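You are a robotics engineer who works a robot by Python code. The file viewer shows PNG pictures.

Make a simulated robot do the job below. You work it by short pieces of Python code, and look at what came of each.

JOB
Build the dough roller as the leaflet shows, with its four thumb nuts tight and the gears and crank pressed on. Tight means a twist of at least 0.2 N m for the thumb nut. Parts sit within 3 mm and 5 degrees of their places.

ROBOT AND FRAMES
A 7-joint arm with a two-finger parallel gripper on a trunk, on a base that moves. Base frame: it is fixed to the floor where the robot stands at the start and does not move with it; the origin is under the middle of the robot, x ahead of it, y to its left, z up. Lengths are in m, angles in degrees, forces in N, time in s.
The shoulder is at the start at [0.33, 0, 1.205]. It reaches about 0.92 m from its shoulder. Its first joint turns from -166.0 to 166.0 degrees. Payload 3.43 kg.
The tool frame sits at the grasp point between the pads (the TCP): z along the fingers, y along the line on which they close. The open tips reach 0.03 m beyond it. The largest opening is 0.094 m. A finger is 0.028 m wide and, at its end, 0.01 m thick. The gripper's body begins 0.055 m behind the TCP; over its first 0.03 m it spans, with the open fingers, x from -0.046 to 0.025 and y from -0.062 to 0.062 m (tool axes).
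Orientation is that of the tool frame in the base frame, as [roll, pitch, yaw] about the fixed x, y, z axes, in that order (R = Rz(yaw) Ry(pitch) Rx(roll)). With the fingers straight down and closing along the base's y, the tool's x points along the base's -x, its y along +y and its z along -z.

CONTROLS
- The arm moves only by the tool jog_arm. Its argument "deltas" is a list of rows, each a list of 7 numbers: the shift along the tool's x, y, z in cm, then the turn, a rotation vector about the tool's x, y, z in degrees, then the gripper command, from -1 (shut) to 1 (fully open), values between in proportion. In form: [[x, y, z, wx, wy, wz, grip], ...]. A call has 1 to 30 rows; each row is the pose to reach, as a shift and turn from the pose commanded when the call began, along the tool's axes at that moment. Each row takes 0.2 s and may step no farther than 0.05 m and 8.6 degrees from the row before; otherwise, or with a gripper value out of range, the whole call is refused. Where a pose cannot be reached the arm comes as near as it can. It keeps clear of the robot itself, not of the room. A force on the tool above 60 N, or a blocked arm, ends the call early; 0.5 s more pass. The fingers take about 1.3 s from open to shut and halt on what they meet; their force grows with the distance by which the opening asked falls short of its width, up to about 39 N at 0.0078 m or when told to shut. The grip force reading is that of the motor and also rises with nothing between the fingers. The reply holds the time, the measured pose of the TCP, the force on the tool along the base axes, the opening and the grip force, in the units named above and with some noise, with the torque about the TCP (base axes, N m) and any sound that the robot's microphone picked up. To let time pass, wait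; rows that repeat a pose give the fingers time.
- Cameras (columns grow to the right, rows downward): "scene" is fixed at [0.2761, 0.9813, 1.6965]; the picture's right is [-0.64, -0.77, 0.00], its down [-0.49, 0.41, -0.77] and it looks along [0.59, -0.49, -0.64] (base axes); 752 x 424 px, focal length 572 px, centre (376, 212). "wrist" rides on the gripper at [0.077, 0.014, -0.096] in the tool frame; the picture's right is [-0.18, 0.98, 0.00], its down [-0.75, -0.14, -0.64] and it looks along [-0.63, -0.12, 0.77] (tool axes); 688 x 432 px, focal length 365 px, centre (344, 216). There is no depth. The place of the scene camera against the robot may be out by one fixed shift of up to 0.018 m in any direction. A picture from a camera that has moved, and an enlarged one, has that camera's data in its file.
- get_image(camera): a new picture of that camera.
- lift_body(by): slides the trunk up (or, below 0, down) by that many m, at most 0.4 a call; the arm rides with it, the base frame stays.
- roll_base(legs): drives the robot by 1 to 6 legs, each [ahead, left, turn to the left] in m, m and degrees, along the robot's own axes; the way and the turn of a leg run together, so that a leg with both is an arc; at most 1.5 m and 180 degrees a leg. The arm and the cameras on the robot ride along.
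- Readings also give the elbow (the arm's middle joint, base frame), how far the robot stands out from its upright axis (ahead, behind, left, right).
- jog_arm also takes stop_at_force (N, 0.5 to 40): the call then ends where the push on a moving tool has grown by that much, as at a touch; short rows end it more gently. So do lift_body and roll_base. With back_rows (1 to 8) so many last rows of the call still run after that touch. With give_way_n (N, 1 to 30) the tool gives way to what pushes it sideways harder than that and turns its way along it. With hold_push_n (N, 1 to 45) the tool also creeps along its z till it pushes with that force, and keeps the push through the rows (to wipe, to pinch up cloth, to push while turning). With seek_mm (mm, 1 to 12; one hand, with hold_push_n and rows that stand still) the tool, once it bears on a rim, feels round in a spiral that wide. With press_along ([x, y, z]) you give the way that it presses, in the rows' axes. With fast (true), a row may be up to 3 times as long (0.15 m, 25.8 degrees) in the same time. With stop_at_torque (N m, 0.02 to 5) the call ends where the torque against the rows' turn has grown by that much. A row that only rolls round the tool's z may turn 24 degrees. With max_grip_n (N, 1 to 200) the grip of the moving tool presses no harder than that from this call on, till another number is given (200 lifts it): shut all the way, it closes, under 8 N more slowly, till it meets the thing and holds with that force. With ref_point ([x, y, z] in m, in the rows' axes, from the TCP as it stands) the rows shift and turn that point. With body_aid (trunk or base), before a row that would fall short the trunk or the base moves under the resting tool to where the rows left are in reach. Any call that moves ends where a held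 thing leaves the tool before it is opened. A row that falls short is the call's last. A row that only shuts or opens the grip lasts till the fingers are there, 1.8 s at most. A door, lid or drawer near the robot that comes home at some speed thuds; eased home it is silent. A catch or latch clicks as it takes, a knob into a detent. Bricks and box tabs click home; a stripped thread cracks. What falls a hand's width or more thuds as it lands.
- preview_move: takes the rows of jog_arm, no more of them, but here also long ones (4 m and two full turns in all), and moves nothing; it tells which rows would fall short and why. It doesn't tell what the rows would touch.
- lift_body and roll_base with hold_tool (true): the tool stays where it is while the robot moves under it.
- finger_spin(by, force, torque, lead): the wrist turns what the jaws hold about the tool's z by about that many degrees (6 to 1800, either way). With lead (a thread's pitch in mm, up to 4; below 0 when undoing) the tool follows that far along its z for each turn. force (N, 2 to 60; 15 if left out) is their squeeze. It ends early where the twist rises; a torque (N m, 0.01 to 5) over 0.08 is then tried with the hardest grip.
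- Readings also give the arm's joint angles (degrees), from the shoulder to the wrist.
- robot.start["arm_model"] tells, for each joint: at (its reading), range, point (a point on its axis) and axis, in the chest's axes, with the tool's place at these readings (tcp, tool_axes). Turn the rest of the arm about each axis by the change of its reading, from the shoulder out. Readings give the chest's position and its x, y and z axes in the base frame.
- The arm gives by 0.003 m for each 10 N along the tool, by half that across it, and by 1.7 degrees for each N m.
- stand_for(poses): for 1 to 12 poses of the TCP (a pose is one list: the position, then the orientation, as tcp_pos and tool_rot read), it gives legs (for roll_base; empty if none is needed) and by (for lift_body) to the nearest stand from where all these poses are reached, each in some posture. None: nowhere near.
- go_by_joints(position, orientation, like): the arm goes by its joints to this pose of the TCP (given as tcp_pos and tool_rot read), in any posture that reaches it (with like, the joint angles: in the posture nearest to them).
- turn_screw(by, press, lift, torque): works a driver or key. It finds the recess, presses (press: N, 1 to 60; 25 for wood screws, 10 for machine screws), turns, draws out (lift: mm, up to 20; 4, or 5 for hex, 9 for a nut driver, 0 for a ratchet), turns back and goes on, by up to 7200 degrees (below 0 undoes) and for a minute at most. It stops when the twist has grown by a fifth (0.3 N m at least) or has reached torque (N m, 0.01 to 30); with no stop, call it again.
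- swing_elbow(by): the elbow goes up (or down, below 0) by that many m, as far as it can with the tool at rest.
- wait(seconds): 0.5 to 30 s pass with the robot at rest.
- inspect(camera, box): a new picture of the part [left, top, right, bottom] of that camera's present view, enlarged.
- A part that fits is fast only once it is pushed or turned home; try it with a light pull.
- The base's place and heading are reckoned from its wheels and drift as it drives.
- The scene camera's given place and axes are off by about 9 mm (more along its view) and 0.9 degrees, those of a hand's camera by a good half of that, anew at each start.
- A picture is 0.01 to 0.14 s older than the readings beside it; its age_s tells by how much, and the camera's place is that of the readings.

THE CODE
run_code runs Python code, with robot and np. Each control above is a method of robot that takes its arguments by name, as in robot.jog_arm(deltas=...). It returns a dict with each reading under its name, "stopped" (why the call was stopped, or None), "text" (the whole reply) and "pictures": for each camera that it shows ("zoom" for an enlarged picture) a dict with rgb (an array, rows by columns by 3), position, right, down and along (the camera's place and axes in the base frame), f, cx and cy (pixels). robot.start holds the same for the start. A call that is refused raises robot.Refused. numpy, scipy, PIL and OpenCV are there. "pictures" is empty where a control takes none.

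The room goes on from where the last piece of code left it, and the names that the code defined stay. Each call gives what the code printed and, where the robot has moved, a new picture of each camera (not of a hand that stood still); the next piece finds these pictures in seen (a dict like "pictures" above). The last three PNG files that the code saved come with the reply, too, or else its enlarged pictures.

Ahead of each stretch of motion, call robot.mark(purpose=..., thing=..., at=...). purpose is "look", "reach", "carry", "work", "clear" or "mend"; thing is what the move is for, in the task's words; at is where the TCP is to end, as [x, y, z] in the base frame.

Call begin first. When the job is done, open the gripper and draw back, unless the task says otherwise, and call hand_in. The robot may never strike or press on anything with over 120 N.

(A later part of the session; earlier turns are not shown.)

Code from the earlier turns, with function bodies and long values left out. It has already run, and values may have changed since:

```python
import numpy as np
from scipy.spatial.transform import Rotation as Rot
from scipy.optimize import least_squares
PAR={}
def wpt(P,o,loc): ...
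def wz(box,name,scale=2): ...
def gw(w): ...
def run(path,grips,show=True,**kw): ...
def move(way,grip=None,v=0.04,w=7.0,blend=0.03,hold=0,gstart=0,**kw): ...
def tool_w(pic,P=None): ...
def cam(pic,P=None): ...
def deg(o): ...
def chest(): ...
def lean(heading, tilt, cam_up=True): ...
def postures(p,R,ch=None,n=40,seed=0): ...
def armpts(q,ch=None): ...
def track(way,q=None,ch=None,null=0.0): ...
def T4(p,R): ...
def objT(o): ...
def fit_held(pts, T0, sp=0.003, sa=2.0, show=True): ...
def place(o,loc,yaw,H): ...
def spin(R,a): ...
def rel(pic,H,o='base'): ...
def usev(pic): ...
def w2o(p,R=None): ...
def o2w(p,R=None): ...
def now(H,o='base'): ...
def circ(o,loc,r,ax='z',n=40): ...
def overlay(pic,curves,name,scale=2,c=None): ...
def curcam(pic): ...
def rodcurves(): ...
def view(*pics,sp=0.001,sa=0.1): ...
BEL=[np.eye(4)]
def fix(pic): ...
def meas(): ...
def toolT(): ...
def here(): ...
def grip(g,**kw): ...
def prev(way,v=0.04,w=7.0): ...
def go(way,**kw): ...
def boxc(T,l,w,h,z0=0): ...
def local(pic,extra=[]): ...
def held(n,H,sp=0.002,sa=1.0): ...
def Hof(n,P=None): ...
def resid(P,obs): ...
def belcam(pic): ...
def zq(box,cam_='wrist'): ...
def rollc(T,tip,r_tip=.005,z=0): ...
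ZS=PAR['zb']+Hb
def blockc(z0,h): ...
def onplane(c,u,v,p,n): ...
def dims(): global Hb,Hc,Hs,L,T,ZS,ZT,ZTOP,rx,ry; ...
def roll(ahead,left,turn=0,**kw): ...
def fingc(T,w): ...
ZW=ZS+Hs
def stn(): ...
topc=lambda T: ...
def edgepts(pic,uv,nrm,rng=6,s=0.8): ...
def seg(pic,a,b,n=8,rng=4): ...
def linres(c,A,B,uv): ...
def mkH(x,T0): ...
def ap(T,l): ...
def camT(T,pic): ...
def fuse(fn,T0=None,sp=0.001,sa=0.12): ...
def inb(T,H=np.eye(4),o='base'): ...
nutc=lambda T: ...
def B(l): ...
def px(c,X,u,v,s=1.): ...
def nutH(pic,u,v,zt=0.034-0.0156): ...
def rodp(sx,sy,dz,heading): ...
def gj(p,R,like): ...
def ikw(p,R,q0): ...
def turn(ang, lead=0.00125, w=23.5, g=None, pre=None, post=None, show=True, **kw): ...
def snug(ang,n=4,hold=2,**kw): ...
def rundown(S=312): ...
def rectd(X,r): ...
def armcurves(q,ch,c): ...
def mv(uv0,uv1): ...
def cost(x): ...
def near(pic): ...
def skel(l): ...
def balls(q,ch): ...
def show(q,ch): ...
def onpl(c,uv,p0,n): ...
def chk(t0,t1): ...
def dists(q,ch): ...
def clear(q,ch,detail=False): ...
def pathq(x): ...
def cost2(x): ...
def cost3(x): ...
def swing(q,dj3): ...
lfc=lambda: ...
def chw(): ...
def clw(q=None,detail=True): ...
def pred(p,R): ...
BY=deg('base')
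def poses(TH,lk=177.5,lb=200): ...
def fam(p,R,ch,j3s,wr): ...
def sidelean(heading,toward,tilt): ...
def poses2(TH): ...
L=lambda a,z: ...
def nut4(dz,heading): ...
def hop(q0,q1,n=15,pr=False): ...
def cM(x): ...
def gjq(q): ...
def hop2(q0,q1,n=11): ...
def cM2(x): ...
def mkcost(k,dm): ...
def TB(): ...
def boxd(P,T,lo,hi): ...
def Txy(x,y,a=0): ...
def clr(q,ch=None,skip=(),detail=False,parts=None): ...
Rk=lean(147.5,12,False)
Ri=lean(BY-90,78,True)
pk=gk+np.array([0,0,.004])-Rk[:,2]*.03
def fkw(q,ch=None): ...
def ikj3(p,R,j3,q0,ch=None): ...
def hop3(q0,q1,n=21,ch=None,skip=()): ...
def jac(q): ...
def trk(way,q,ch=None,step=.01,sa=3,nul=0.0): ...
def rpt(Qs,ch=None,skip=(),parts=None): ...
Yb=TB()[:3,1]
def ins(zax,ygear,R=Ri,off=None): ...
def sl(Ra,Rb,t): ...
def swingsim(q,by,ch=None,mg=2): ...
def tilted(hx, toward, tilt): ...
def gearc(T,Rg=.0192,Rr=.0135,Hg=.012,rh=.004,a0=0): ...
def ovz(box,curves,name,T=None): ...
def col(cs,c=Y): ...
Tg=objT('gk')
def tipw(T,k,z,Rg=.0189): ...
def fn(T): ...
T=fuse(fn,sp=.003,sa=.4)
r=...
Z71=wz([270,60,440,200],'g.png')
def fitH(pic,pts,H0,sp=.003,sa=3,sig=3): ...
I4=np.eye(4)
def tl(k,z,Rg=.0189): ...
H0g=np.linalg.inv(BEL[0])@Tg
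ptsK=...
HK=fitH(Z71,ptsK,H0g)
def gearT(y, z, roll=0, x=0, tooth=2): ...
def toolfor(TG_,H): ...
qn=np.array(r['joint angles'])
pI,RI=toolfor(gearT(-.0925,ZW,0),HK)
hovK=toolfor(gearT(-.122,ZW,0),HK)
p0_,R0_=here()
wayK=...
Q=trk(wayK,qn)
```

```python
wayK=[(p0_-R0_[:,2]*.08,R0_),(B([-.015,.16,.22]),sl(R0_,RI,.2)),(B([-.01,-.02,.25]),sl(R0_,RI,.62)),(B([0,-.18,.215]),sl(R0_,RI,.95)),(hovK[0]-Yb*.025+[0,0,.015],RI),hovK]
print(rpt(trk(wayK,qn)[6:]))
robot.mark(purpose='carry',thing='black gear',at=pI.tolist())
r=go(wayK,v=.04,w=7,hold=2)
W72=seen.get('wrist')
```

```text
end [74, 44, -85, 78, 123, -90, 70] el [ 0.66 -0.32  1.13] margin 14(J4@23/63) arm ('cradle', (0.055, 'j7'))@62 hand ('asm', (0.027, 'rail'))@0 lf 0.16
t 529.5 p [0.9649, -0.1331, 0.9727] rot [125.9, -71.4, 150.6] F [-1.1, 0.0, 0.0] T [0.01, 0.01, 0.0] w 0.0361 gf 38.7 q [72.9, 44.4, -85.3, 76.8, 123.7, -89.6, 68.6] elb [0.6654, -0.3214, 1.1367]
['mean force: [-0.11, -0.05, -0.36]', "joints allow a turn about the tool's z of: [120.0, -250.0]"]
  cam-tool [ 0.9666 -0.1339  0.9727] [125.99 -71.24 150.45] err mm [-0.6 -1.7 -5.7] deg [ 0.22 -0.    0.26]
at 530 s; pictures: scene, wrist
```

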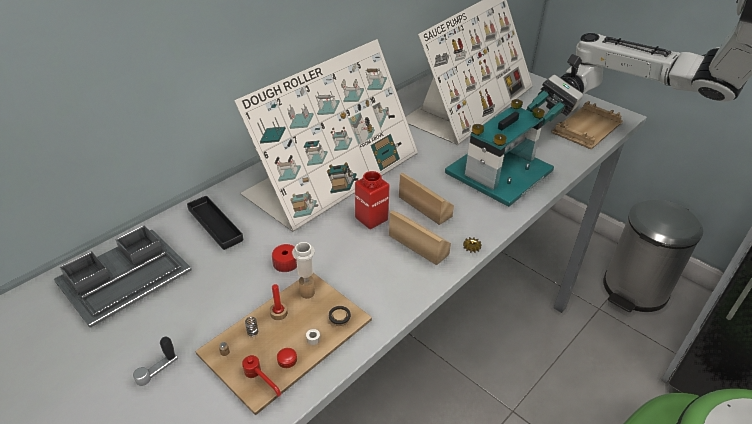

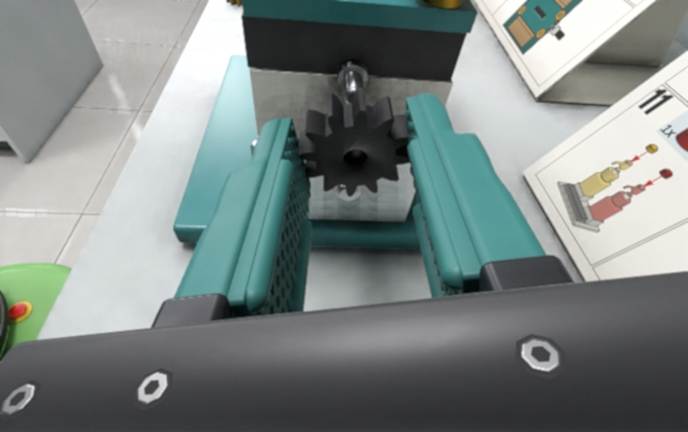

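```python
W72=robot.get_image(camera='wrist')['pictures']['wrist']
Z72=wz([220,0,500,176],'g.png')
def cy(x,y,z,r,n=25): return np.array([B([x+r*np.cos(a),y,z+r*np.sin(a)]) for a in np.linspace(0,2*np.pi,n)])
def rect_y(y,x0,x1,z0,z1): return np.array([B([x,y,z]) for x,z in [(x0,z0),(x1,z0),(x1,z1),(x0,z1),(x0,z0)]])
def sidec():
    cs=[rect_y(-.089,-.0415,.0415,.0182,ZS),rect_y(-.089,-.0415,.0415,ZS,ZW),rect_y(-.089,-.0415,.0415,ZW,.130),rect_y(-.0887,-.0418,.0418,.130,.1378),rect_y(-.0997,-.094,.094,0,.0182),
        cy(0,-.0913,ZW,.006),cy(0,-.0913,ZW,.004),cy(0,-.1048,ZW,.004),cy(0,-.0913,ZS,.006),cy(0,-.1233,ZS,.005),np.array([B([sx*.094,sy*.0997,.0182]) for sx,sy in [(-1,-1),(1,-1),(1,1),(-1,1),(-1,-1)]])]
    return col(cs)
Tm=meas()
overlay(W72,sidec(),'o.png',c=camT(Tm,W72))
overlay(Z72,sidec()+col(gearc(Tm@HK,Rg=.0189),(0,255,255)),'o2.png',c=camT(Tm,Z72))
```

```text
at 530 s; pictures: g.png, o.png, o2.png
```

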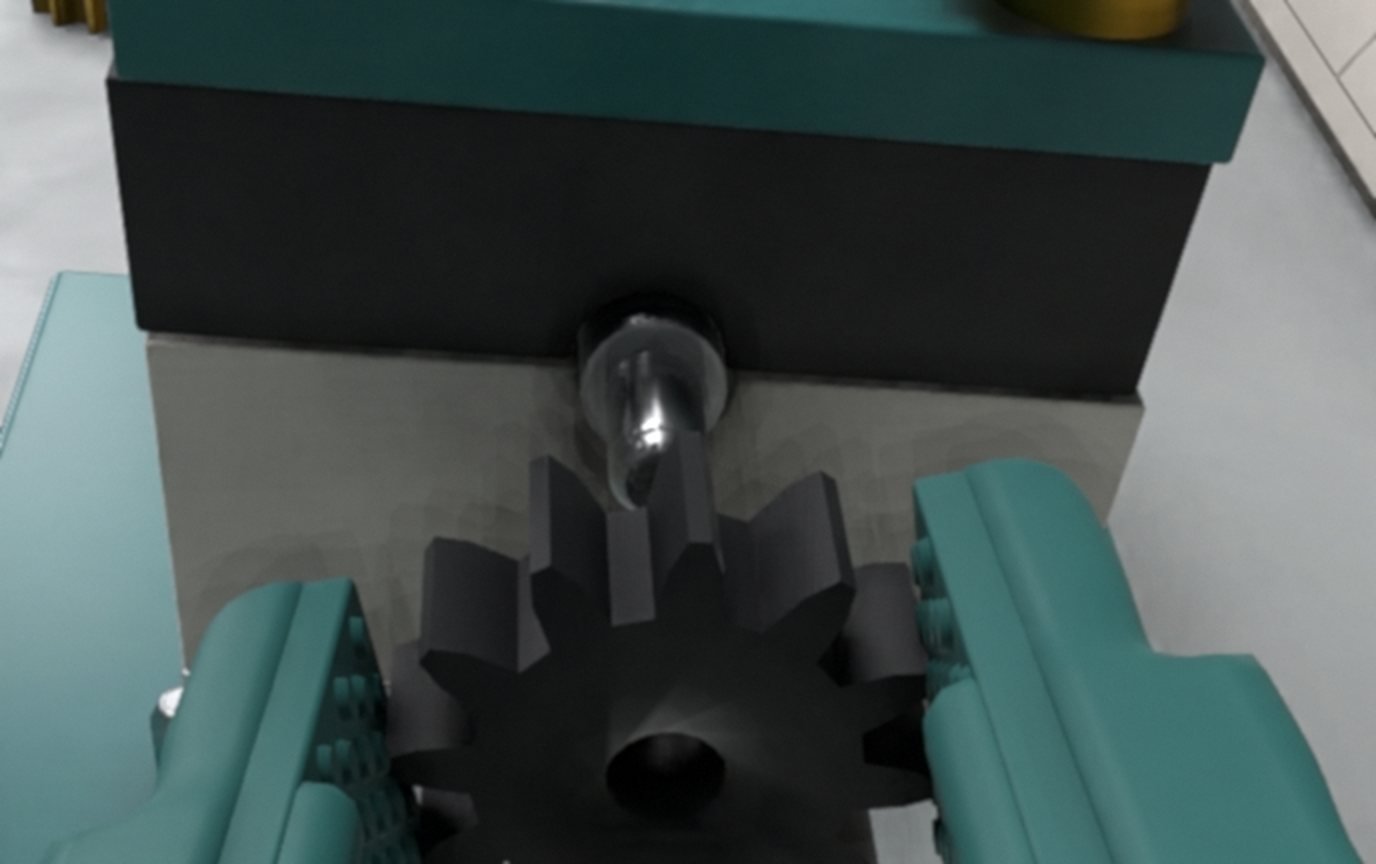

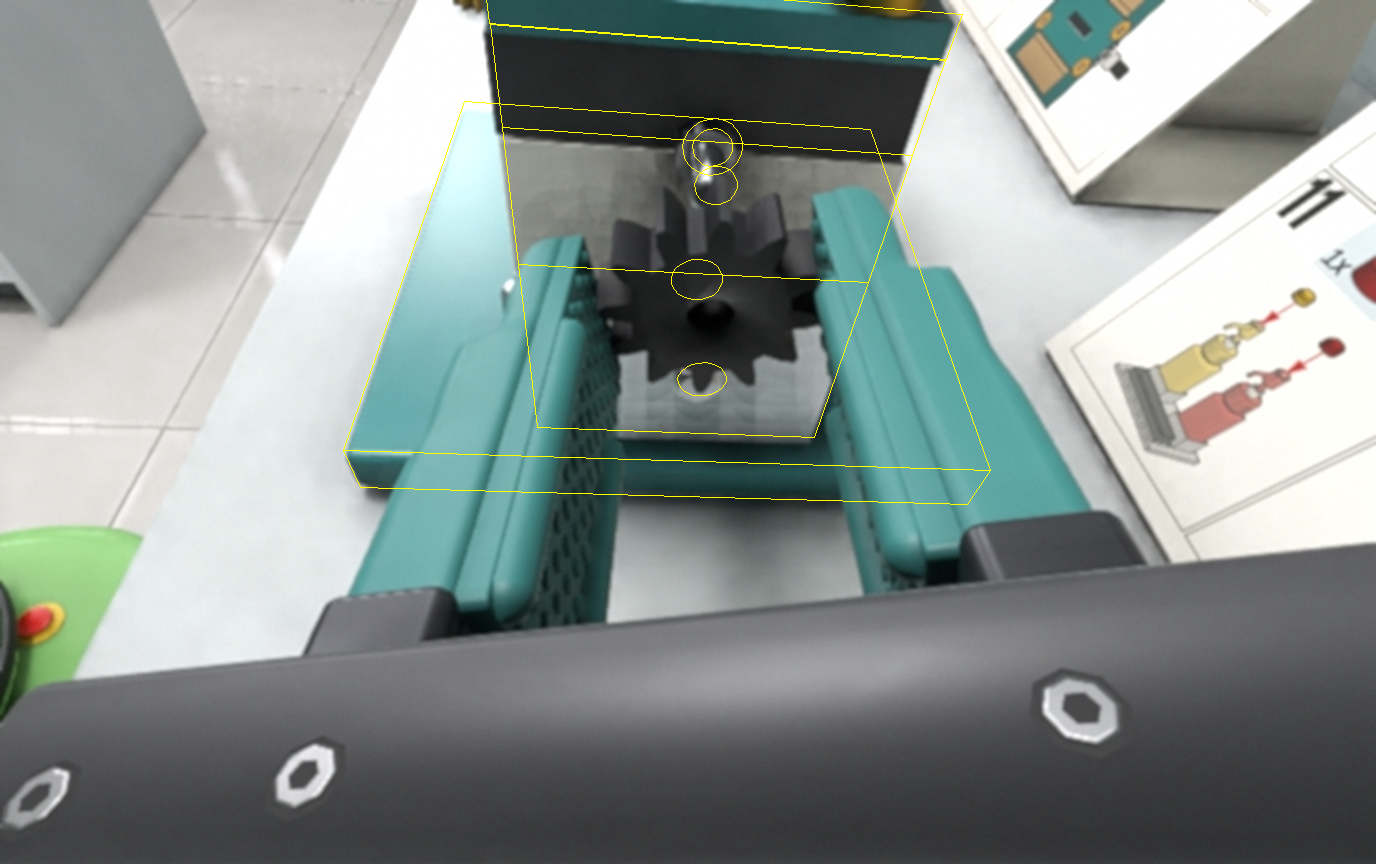

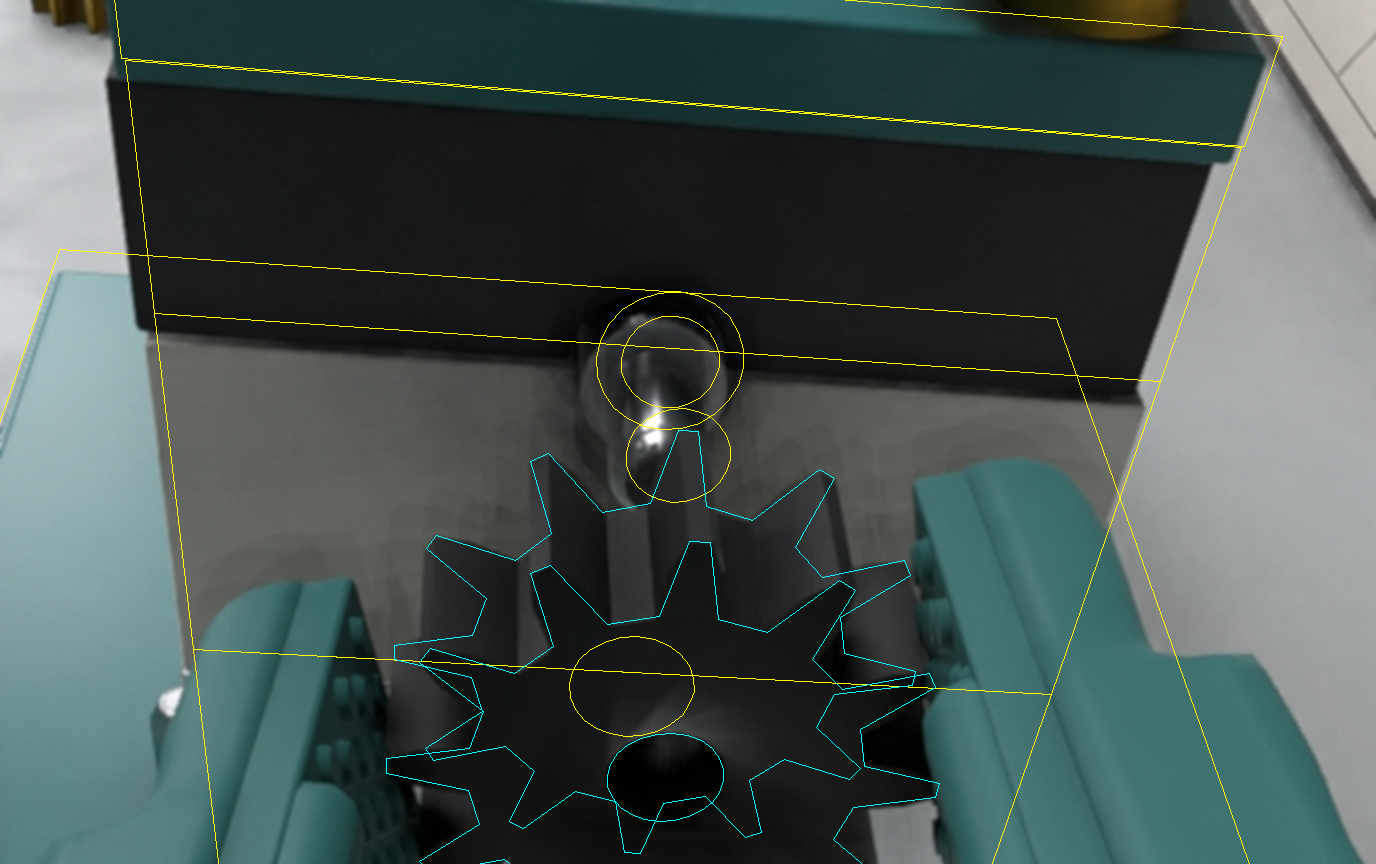

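```python
def fn(T):
    c=camT(T,Z72)
    o=[px(c,B([.0425,-.0887,.1378]),1263,57,4),px(c,B([.0425,-.0887,.130]),1228,163,4),px(c,B([-.0411,-.0887,.130]),118,80,4),
       px(c,B([-.0419,-.089,.130]),107,77,4),px(c,B([-.0419,-.089,ZW+.0003]),137,329,4),px(c,B([.0411,-.089,ZW+.0003]),1136,393,4),
       px(c,B([-.0412,-.089,ZW-.0003]),146,340,4),px(c,B([.0418,-.089,ZW-.0003]),1143,406,4),px(c,B([0,-.0913,ZW]),653,381,4),px(c,B([-.094,.0997,.0182]),57,271,4)]
    c=camT(T,W72)
    o+=[px(c,B([-.094,-.0997,.0182]),346,452,2),px(c,B([-.094,-.0997,0]),360,488,2),px(c,B([.0415,-.089,.0182]),812,441,2)]
    return o
T=fuse(fn,sp=.003,sa=.3)
G=inb(T,HK); print(G)
overlay(Z72,sidec(),'o2.png',c=camT(T,Z72))
c=camT(T,Z72)
for uv,y in (((653,381),-.0913),((659,480),-.1048)):
    X=onpl(c,(uv[0]/2,uv[1]/2),B([0,y,0]),Yb); print((X-TB()[:3,3])@TB()[:3,:3])
```

```text
fuse [ 1.3 -0.4  1.6] [0.17 0.17 0.08] [ 0.3  0.1  0.   0.3  0.1  0.3  0.   0.8  0.2 -0.1 -0.  -0.1  0.3 -0.6 -0.2 -0.8  0.1 -0.2  0.2 -1.1 -0.9  0.4 -0.1  0.7 -0.4 -0.3]
in base [  -0.6 -123.7  107.1] [ 90.54 -29.83   0.1 ]
[[ 0.8675 -0.4974  0.0064 -0.0006]
 [ 0.0015 -0.0103 -0.9999 -0.1237]
 [ 0.4974  0.8675 -0.0082  0.1071]
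 [ 0.      0.      0.      1.    ]]
[-0.     -0.0913  0.1107]
[-0.     -0.1048  0.1102]
at 530 s; pictures: o2.png
```

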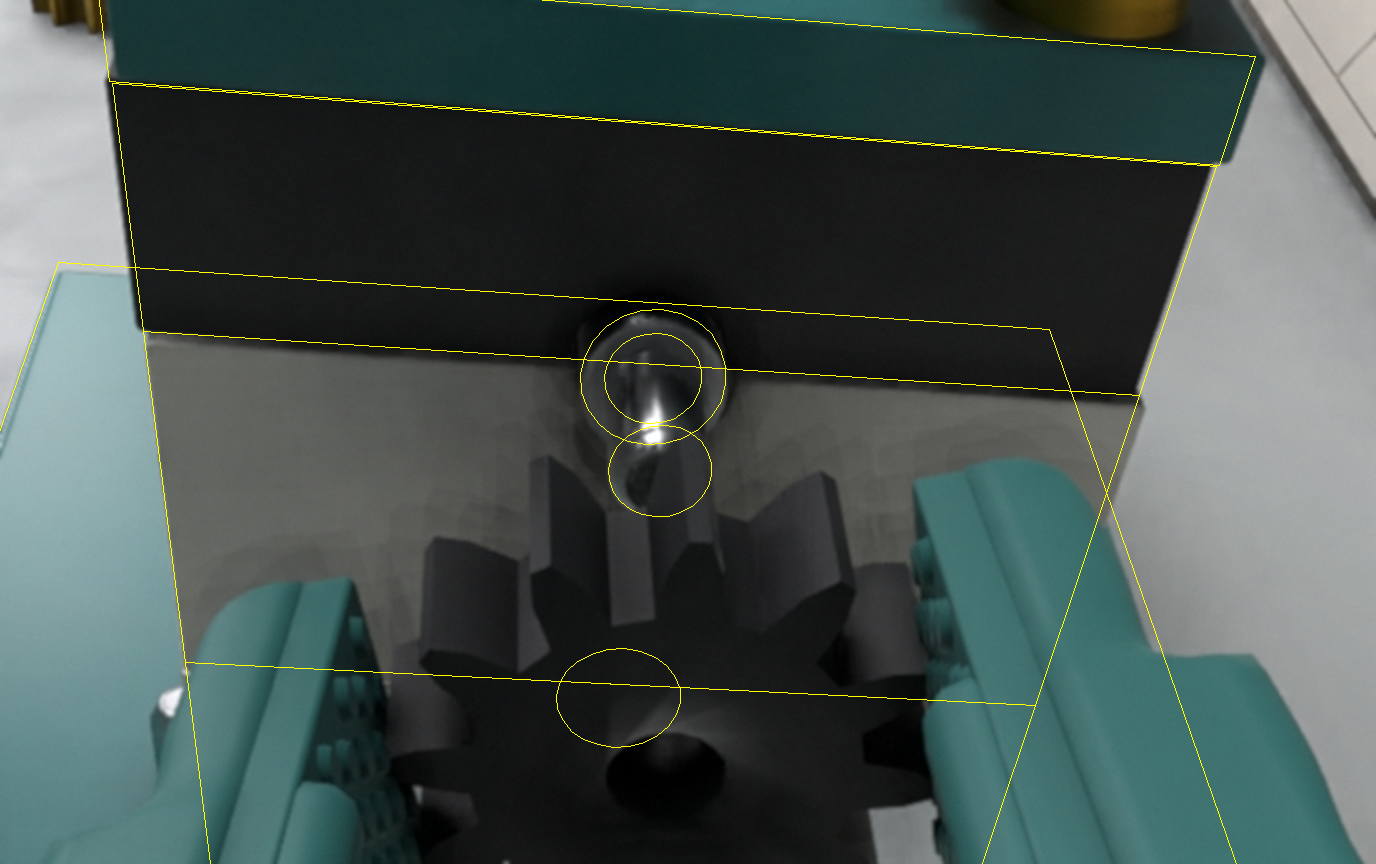

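```python
BEL[0]=T
ZWs=.1106
r=go([toolfor(gearT(-.108,ZWs,0),HK)],v=.008,w=2,hold=2)
W73=robot.get_image(camera='wrist')['pictures']['wrist']
Z73=wz([220,10,500,186],'g.png')
overlay(Z73,sidec(),'o2.png',c=belcam(Z73))
```

```text
t 531.1 p [0.9638, -0.1177, 0.9765] rot [127.0, -71.3, 148.9] F [-0.9, 0.2, -0.8] T [-0.02, 0.0, -0.02] w 0.0361 gf 38.7 q [74.4, 43.5, -86.6, 80.9, 122.5, -87.1, 71.0] elb [0.6572, -0.3139, 1.1312]
['mean force: [-0.62, 0.04, -0.38]', "joints allow a turn about the tool's z of: [120.0, -250.0]"]
  cam-tool [ 0.965  -0.1191  0.977 ] [127.29 -70.99 148.61] err mm [-0.3 -0.8 -1.1] deg [-0.27 -0.01 -0.35]
at 531 s; pictures: scene, wrist, g.png, o2.png
```

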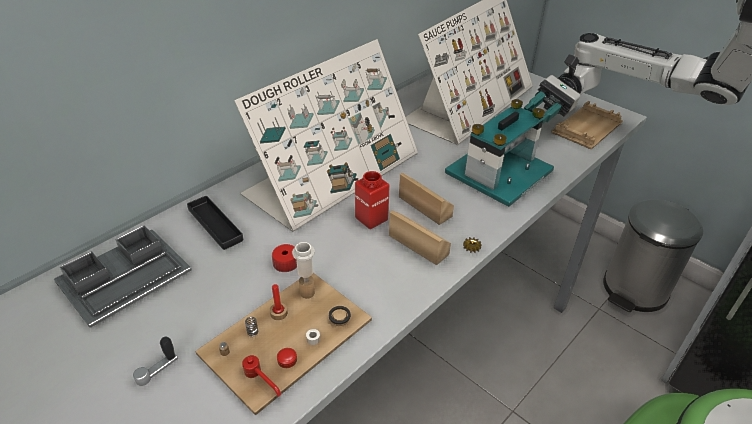

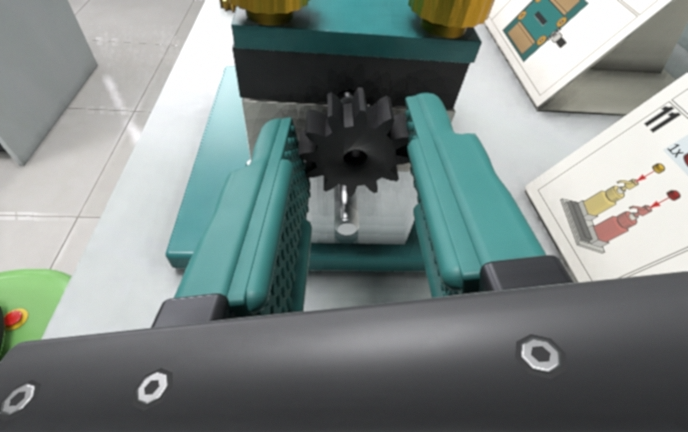

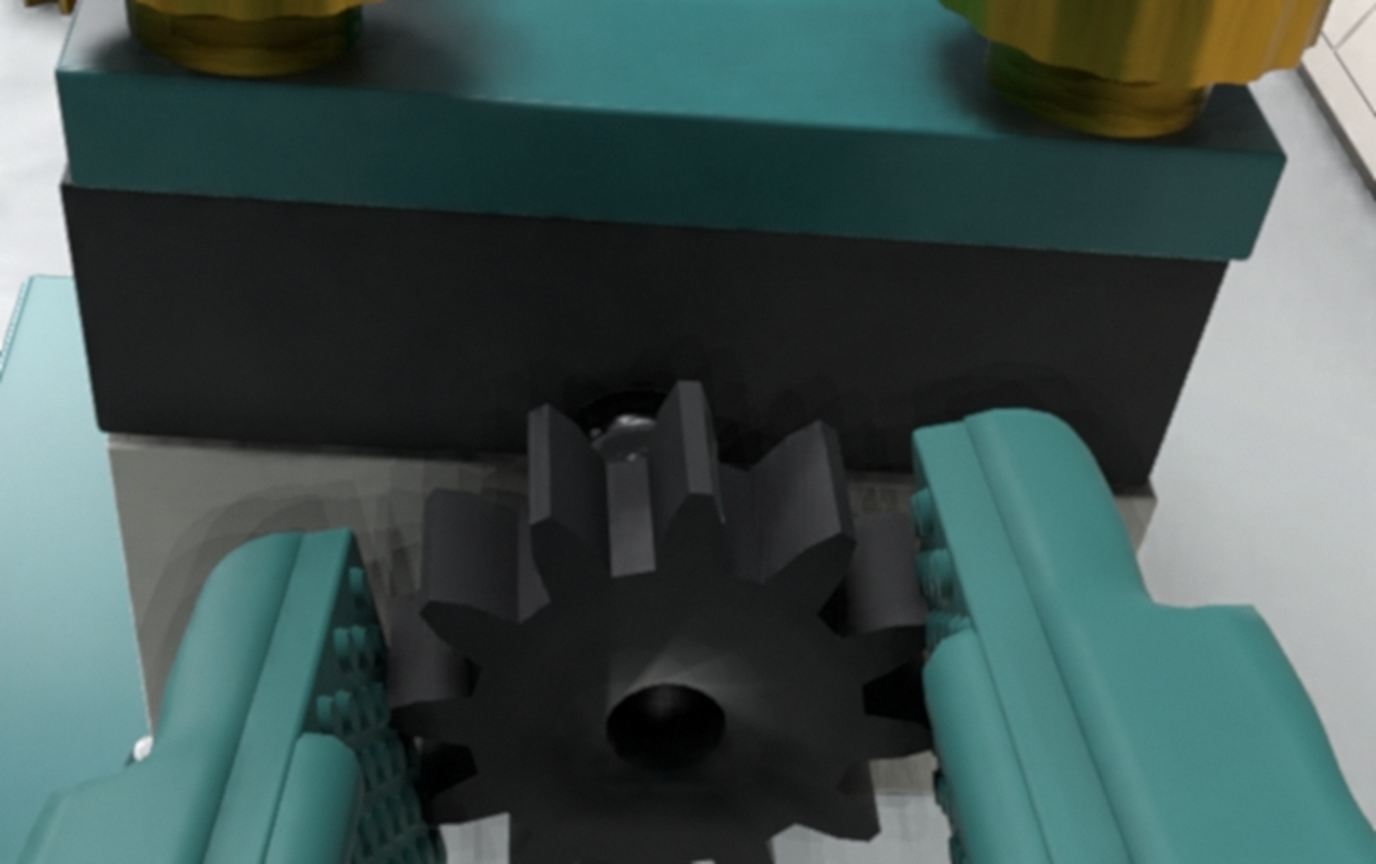

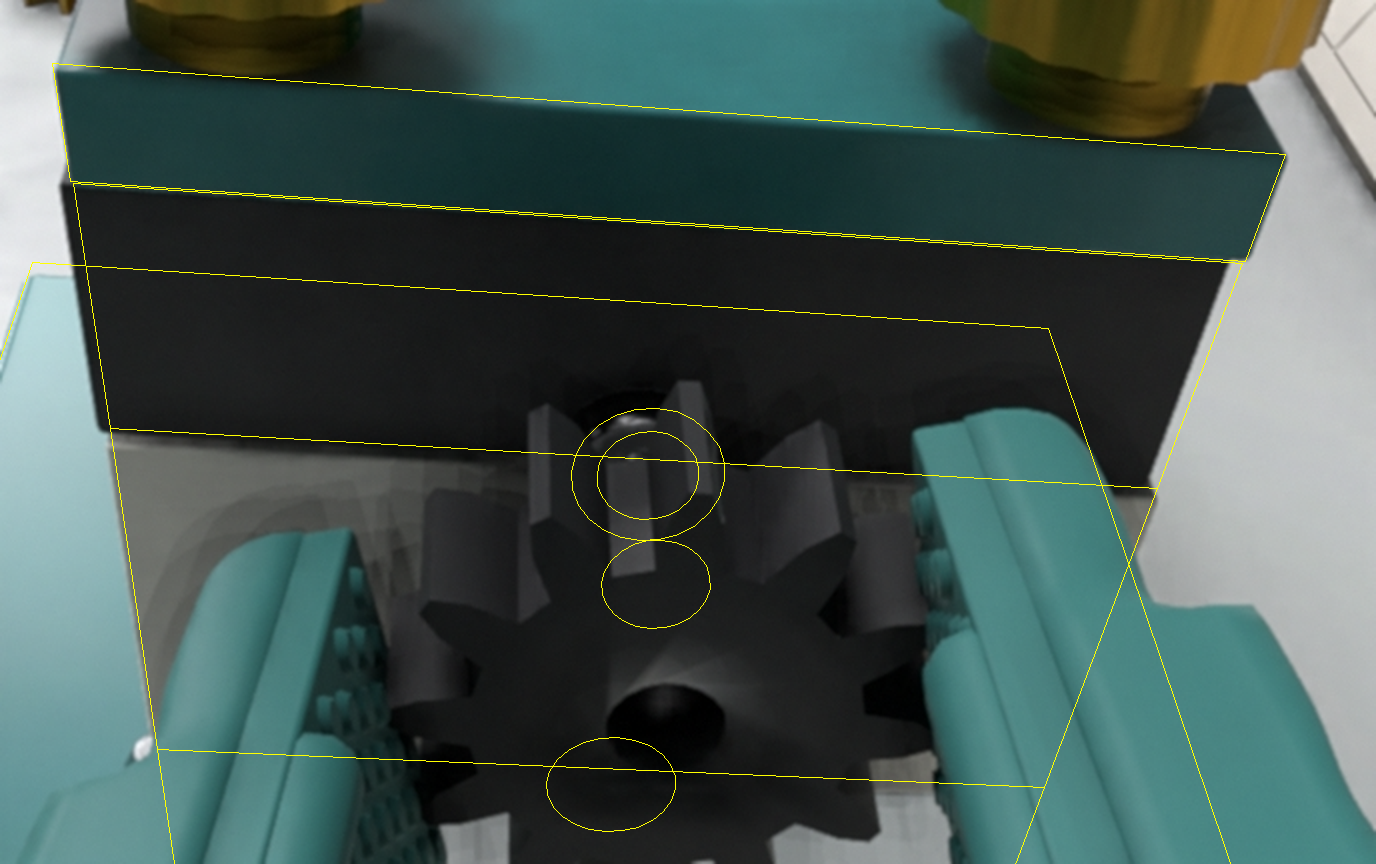

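```python
FE={'tTR':[.0425,-.0887,.1378],'tBR':[.0425,-.0887,.130],'tBL':[-.0411,-.0887,.130],'tTL':[-.0411,-.0887,.1378],'cTL':[-.0419,-.089,.130],'cBL':[-.0419,-.089,ZW+.0003],'cBR':[.0411,-.089,ZW+.0003],'sTL':[-.0412,-.089,ZW-.0003],'sTR':[.0418,-.089,ZW-.0003],'pFL':[-.094,.0997,.0182],'pNL':[-.094,-.0997,.0182],'pNLb':[-.094,-.0997,0],'bFR':[.0415,-.089,.0182]}
def mkfn(*sets):
    def fn(T):
        o=[]
        for pic,d,s in sets:
            c=camT(T,pic); o+=[px(c,B(FE[k] if isinstance(k,str) else k),u,v,s) for k,(u,v) in d.items()]
        return o
    return fn
T=fuse(mkfn((Z73,{'tTR':(1285,156),'tBR':(1248,260),'tBL':(73,186),'tTL':(56,70),'cTL':(61,182),'cBL':(99,430),'cBR':(1149,488),'sTL':(107,446),'sTR':(1156,499),'pFL':(29,275)},4),(W73,{'pNL':(331,508),'pNLb':(346,537),'bFR':(808,489)},2)),sp=.002,sa=.25)
G=inb(T,HK)
```

```text
fuse [1.2 0.2 1.6] [0.13 0.06 0.15] [ 0.3  0.  -0.1  0.4  0.2  0.3  0.1  0.2  0.1  1.   0.1  0.1 -0.1 -0.3  0.4 -1.  -0.2 -0.8 -0.  -1.1 -1.2  0.  -0.2  1.3  0.6 -0.8]
in base [   0.3 -108.   110.9] [ 90.   -29.83  -0.19]
at 531 s; pictures: none, as the robot has not moved
```

```python
BEL[0]=T
robot.mark(purpose='work',thing='black gear',at=pI.tolist())
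r=go([toolfor(gearT(-.0920,ZWs,0),HK)],v=.003,w=2,hold=1,stop_at_force=8)
print(r['stopped']); G=inb(meas(),HK); G=inb(BEL[0],HK)
print('F in base',np.array(r['contact_force'])@TB()[:3,:3])
```

```text
t 533.0 p [0.9617, -0.1019, 0.9777] rot [127.1, -71.2, 149.0] F [-1.5, -3.2, -0.3] T [-0.03, 0.01, 0.09] w 0.0361 gf 39.6 q [74.9, 42.4, -87.6, 83.5, 121.4, -85.5, 72.4] elb [0.6548, -0.314, 1.1292]
["joints allow a turn about the tool's z of: [120.0, -250.0]", 'heard: snap']
  cam-tool [ 0.9633 -0.1025  0.978 ] [127.46 -71.04 148.55] err mm [ 0.1 -0.1 -0.1] deg [-0.29  0.06 -0.25]
None
in base [ -0.6 -91.7 110.2] [ 89.79 -29.87  -0.09]
in base [  0.  -92.  110.6] [ 90. -30.   0.]
F in base [-1.8809 -2.992  -0.3   ]
at 533 s; pictures: scene, wrist
```

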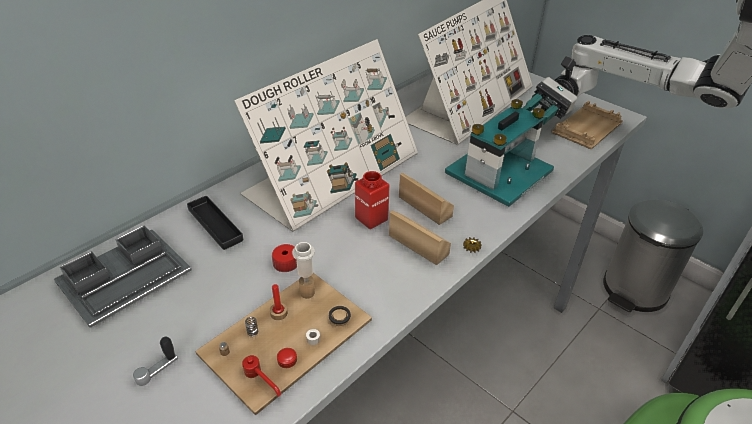

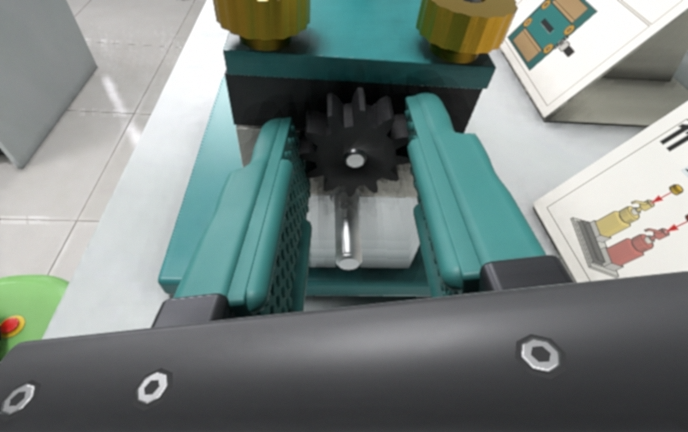

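```python
p_,R_=here()
r=go([(p_-Yb*.004,R_)],v=.002,w=2,hold=2,stop_at_force=8)
print(r['stopped']); G=inb(meas(),HK)
print('F in base',np.array(r['contact_force'])@TB()[:3,:3])
Z74=wz([250,40,470,220],'g.png')
```

```text
t 534.4 p [0.9626, -0.1022, 0.977] rot [126.7, -71.3, 149.5] F [-2.4, 1.9, 1.8] T [0.06, 0.03, 0.11] w 0.0361 gf 38.9 q [74.7, 42.5, -87.3, 82.9, 121.6, -85.9, 72.1] elb [0.6544, -0.3116, 1.1285]
['mean force: [-3.1, 1.58, 1.86]', "joints allow a turn about the tool's z of: [120.0, -250.0]"]
  cam-tool [ 0.9623 -0.1035  0.9778] [126.98 -71.11 149.14] err mm [-1.5  2.8 -0.3] deg [-0.12  0.05 -0.1 ]
None
in base [ -0.8 -92.4 109.9] [ 89.98 -29.89  -0.05]
F in base [-2.149   2.1798  1.8   ]
at 534 s; pictures: scene, wrist, g.png
```

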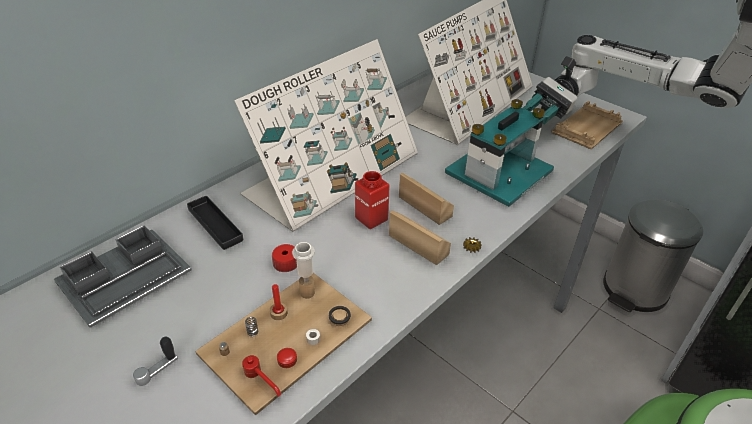

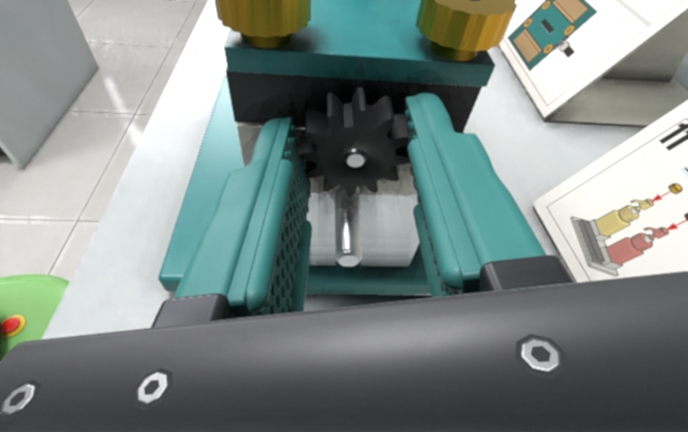

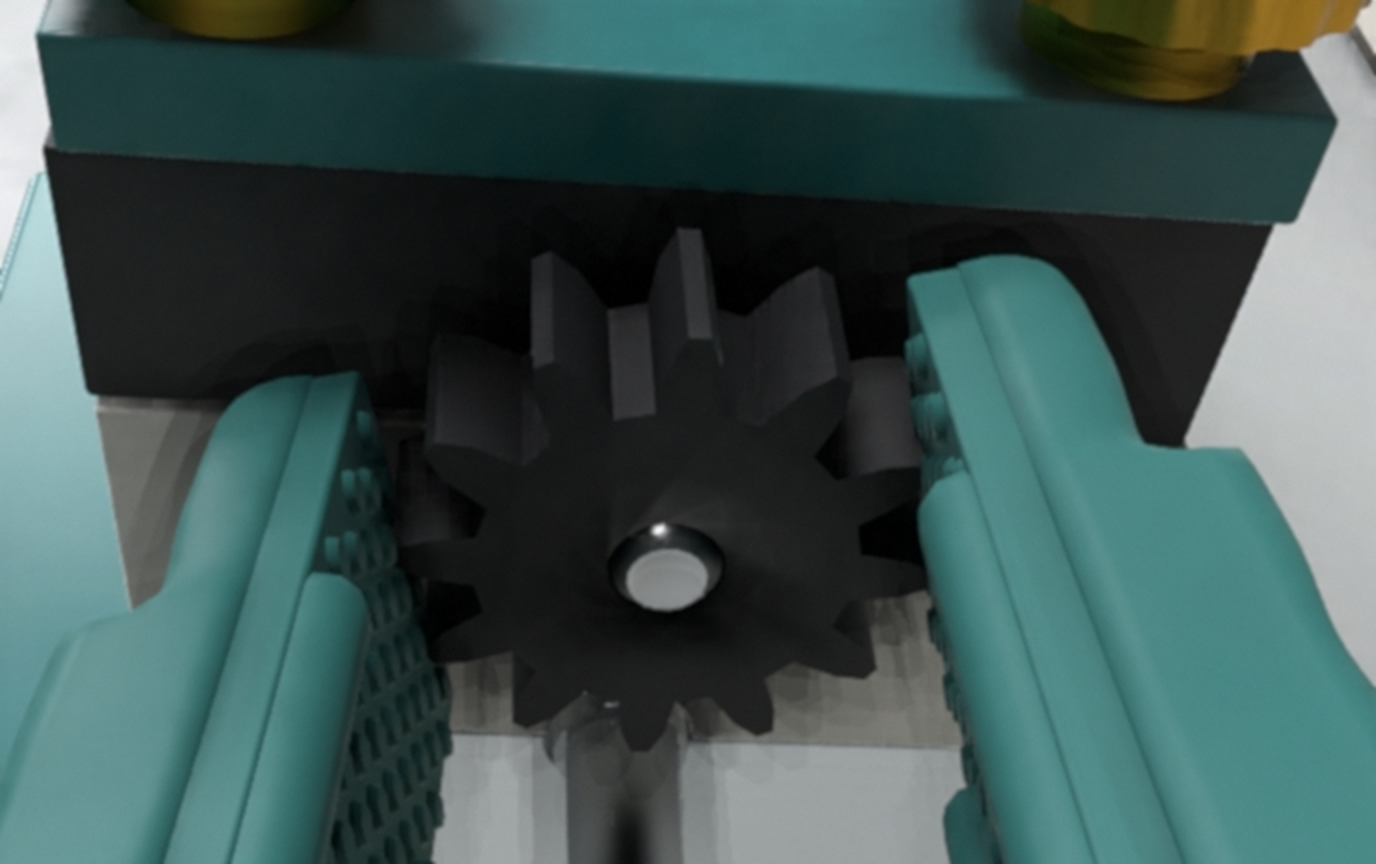

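```python
qn=np.array(r['joint angles'])
gb=wpt(PAR,'gb',[0,0,0]); p0_,R0_=here()
for h in (108.9,138.9,168.9):
    Rb_=lean(h,15,False); pb=gb+[0,0,.0047]-Rb_[:,2]*.03
    pb=pb+Rb_[:,0]*((gb+[0,0,.006]-pb)@Rb_[:,0])
    way=[(p0_-Yb*.04+[0,0,.01],R0_),(B([-.01,-.175,.21]),sl(R0_,Rb_,.1)),(B([-.04,-.02,.25]),sl(R0_,Rb_,.42)),(B([-.09,.17,.20]),sl(R0_,Rb_,.85)),(pb-Rb_[:,2]*.09,Rb_),(pb-Rb_[:,2]*.045,Rb_)]
    Q=trk(way,qn); print(h,rpt(Q[5:])); print('   fing',min(clr(q,parts=('fing',)) for q in Q[8:-5]))
    Q2=trk([(pb,Rb_)],Q[-1]); print('   ',rpt(Q2))
    Rl_=lean(BY-90,75,True); off=Rb_.T@(gb-pb)
    way2=[(pb-Rb_[:,2]*.08,Rb_),(B([-.09,.18,.21]),sl(Rb_,Rl_,.2)),(B([-.04,-.02,.25]),sl(Rb_,Rl_,.62)),(B([0,-.19,.215]),sl(Rb_,Rl_,.95)),ins(ZS+.015,-.165,Rl_,off),ins(ZS,-.14,Rl_,off),ins(ZS,-.0925,Rl_,off)]
    Q3=trk(way2,Q2[-1]); print('   ',rpt(Q3))
```

```text
108.9 end [-9, 58, -106, 104, 58, -99, 190] el [0.85 0.   1.2 ] margin -20(J7@62/69) arm ('cradle', (0.062, 'j7'))@0 hand ('cradle', (0.049, 'box'))@0 lf 0.16
   fing 0.029
    end [-8, 56, -110, 99, 55, -94, 188] el [ 0.84 -0.    1.18] margin -18(J7@0/6) arm ('ramp2', (0.049, 'j7'))@4 hand ('ramp2', (0.023, 'rail'))@4 lf 0.27
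    end [71, 42, -85, 78, 117, -88, 84] el [ 0.67 -0.3   1.12] margin -19(J7@10/85) arm ('cradle', (0.032, 'j7'))@80 hand ('ramp2', (0.015, 'rail'))@0 lf 0.13
138.9 end [-6, 58, -111, 109, 49, -98, 165] el [ 0.85 -0.01  1.19] margin 4(J4@38/69) arm ('cradle', (0.062, 'j7'))@0 hand ('cradle', (0.049, 'box'))@0 lf 0.16
   fing 0.03
    end [-6, 56, -115, 104, 46, -93, 163] el [ 0.85 -0.02  1.18] margin 7(J7@0/6) arm ('ramp2', (0.058, 'j7'))@4 hand ('ramp2', (0.021, 'rail'))@4 lf 0.28
    end [71, 41, -85, 78, 116, -89, 85] el [ 0.67 -0.3   1.12] margin 5(J7@8/84) arm ('cradle', (0.032, 'j7'))@78 hand ('ramp2', (0.012, 'rail'))@0 lf 0.13
168.9 end [-1, 57, -116, 115, 39, -95, 137] el [ 0.85 -0.04  1.18] margin 5(J4@40/68) arm ('cradle', (0.062, 'j7'))@0 hand ('cradle', (0.049, 'box'))@0 lf 0.16
   fing 0.036
    end [-1, 55, -119, 108, 37, -89, 135] el [ 0.85 -0.04  1.17] margin 20(J6@0/6) arm ('ramp2', (0.068, 'j7'))@4 hand ('ramp2', (0.031, 'rail'))@4 lf 0.30
    end [71, 41, -85, 78, 116, -89, 85] el [ 0.67 -0.3   1.12] margin 7(J4@30/84) arm ('cradle', (0.032, 'j7'))@78 hand ('cradle', (0.015, 'box'))@78 lf 0.13
at 534 s; pictures: none, as the robot has not moved
```

```python
Rb_=lean(168.9,15,False); pb=gb+[0,0,.0047]-Rb_[:,2]*.03
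pb=pb+Rb_[:,0]*((gb+[0,0,.006]-pb)@Rb_[:,0])
hovB=(pb-Rb_[:,2]*.045,Rb_)
way=[(p0_-Yb*.04+[0,0,.01],R0_),(B([0,-.175,.21]),sl(R0_,Rb_,.1)),(B([0.0,-.02,.245]),sl(R0_,Rb_,.42)),(B([-.04,.17,.205]),sl(R0_,Rb_,.8)),(pb-Rb_[:,2]*.09+[0.01,0,0],Rb_),hovB]
Q=trk(way,qn); print(rpt(Q[5:])); print('   fing',min(clr(q,parts=('fing',)) for q in Q[8:-5]))
robot.mark(purpose='clear',thing='black gear',at=way[0][0].tolist())
r=grip(gw(.05))
Z75=wz([250,40,470,220],'g0.png')
prev(way)
```

```text
end [-2, 59, -117, 115, 41, -94, 139] el [ 0.86 -0.03  1.19] margin 13(J4@39/68) arm ('cradle', (0.062, 'j7'))@0 hand ('cradle', (0.049, 'box'))@0 lf 0.16
   fing 0.022
t 535.4 p [0.963, -0.1046, 0.9773] rot [126.5, -71.0, 149.7] F [-0.6, 0.9, -0.2] T [0.03, 0.01, 0.06] w 0.0503 gf 0.0 q [74.6, 42.5, -87.1, 82.6, 121.6, -86.1, 71.7] elb [0.6552, -0.3118, 1.1267]
['mean force: [-1.31, 1.08, 0.11]', "joints allow a turn about the tool's z of: [120.0, -250.0]"]
  cam-tool [ 0.9642 -0.106   0.9776] [126.67 -70.78 149.46] err mm [ 0.5  0.4 -0.5] deg [-0.2  -0.29 -0.09]
[  -3.   60. -118.  115.   41.  -93.  140.] {'sh': array([ 0.55, -0.08,  1.4 ]), 'el': array([ 0.86, -0.03,  1.2 ]), 'f0': array([0.82, 0.07, 1.16]), 'f6': array([0.68, 0.24, 1.13]), 'wr': array([0.73, 0.28, 1.14]), 'tcp': array([0.79, 0.27, 0.94])}
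every row is in reach
at 535 s; pictures: scene, wrist, g0.png
```

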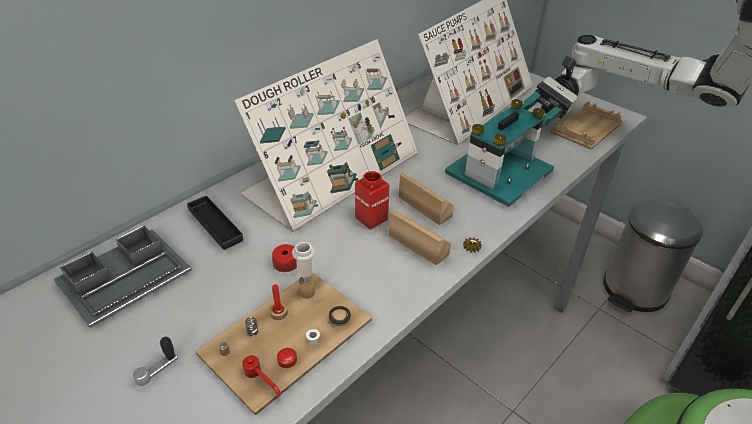

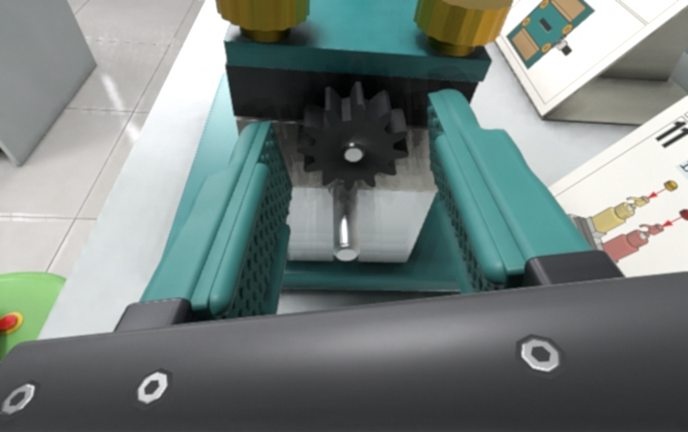

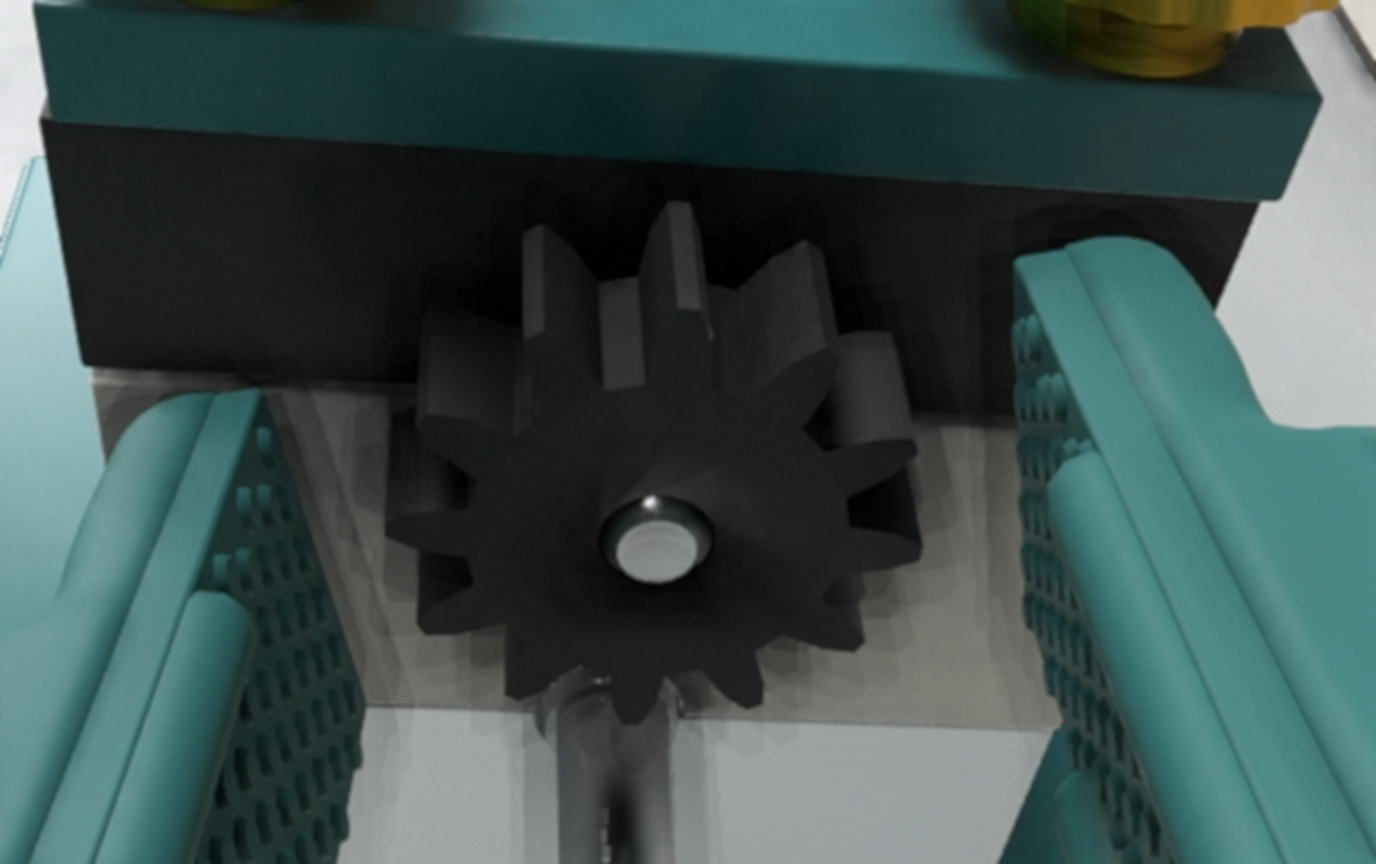

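```python
W75=seen['wrist']
T=fuse(mkfn((Z75,{'tTR':(1322,98),'tBR':(1283,199),'tBL':(52,121),'tTL':(35,3),'cTL':(40,118),'cBL':(81,364),'sTL':(91,380)},4),(W75,{'bFR':(814,525)},2)),sp=.002,sa=.25)
Gk0=gearT(-.0925,ZWs,0)
HK2=fitH(Z75,[(tl(2,0),678,202),(tl(1,0),812,243),(tl(3,0),534,229),(tl(2,.012),689,309),(tl(1,.012),830,353),(tl(4,.012),422,425),(tl(5,.012),387,527),(tl(0,.012),914,448),(tl(-1,.012),921,549),(tl(-2,.012),859,646),(tl(-3,.012),753,705),(tl(-4,.012),632,723),(tl(-5,.012),511,697),(tl(-6,.012),423,630),([0,0,.012],656,538)],np.linalg.inv(T)@Gk0,sp=.002,sa=1)
G=inb(T,HK2)
c=camT(T,W75); X=onpl(c,(346.5,255),B([0,-.1233,0]),Yb); print('steel tip',(X-TB()[:3,3])@TB()[:3,:3])
BEL[0]=T
robot.mark(purpose='reach',thing='brass gear',at=hovB[0].tolist())
r=go(way,v=.04,w=7,hold=2)
W76=robot.get_image(camera='wrist')['pictures']['wrist']
Z76=wz([280,20,430,150],'g.png')
overlay(Z76,col(gearc(objT('gb'),Rg=.0189,rh=.005)),'o2.png',c=camT(meas(),Z76))
```

```text
fuse [ 0.6 -0.2  0.3] [ 0.09  0.02 -0.01] [ 0.6 -0.2 -0.2  0.6  0.   0.1 -0.3 -0.  -0.1  0.7  0.   0.1  0.1 -1.  -0.1 -0.8]
fitH [-0.04  0.03 -0.12] [ 0.06  0.28 -0.19] [-0.1  0.1 -0.1  0.3 -0.1 -0.1 -0.1  0.1  0.2 -0.1  0.2 -0.7 -0.2  0.4  0.  -0.6 -0.2  0.6 -0.  -0.1  0.3  0.  -0.1 -0.   0.2 -0.1 -0.1 -0.2  0.1  0.5]
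in base [  0.  -92.6 110.6] [ 90.28 -30.17   0.03]
steel tip [ 0.0003 -0.1233  0.076 ]
t 540.0 p [0.7839, 0.2711, 0.939] rot [-179.9, 15.0, 169.4] F [0.0, 0.1, 0.2] T [-0.05, 0.02, -0.01] w 0.0503 gf 0.0 q [-3.0, 59.2, -117.0, 115.4, 40.9, -93.7, 139.3] elb [0.8619, -0.0307, 1.1938]
['mean force: [-0.04, 0.08, -0.18]', "joints allow a turn about the tool's z of: [80.0, -340.0]"]
  cam-tool [0.7857 0.27   0.9414] [-179.95   14.97  169.5 ] err mm [ 0.6 -1.4  1.4] deg [-0.03  0.07  0.04]
at 540 s; pictures: scene, wrist, g.png, o2.png
```

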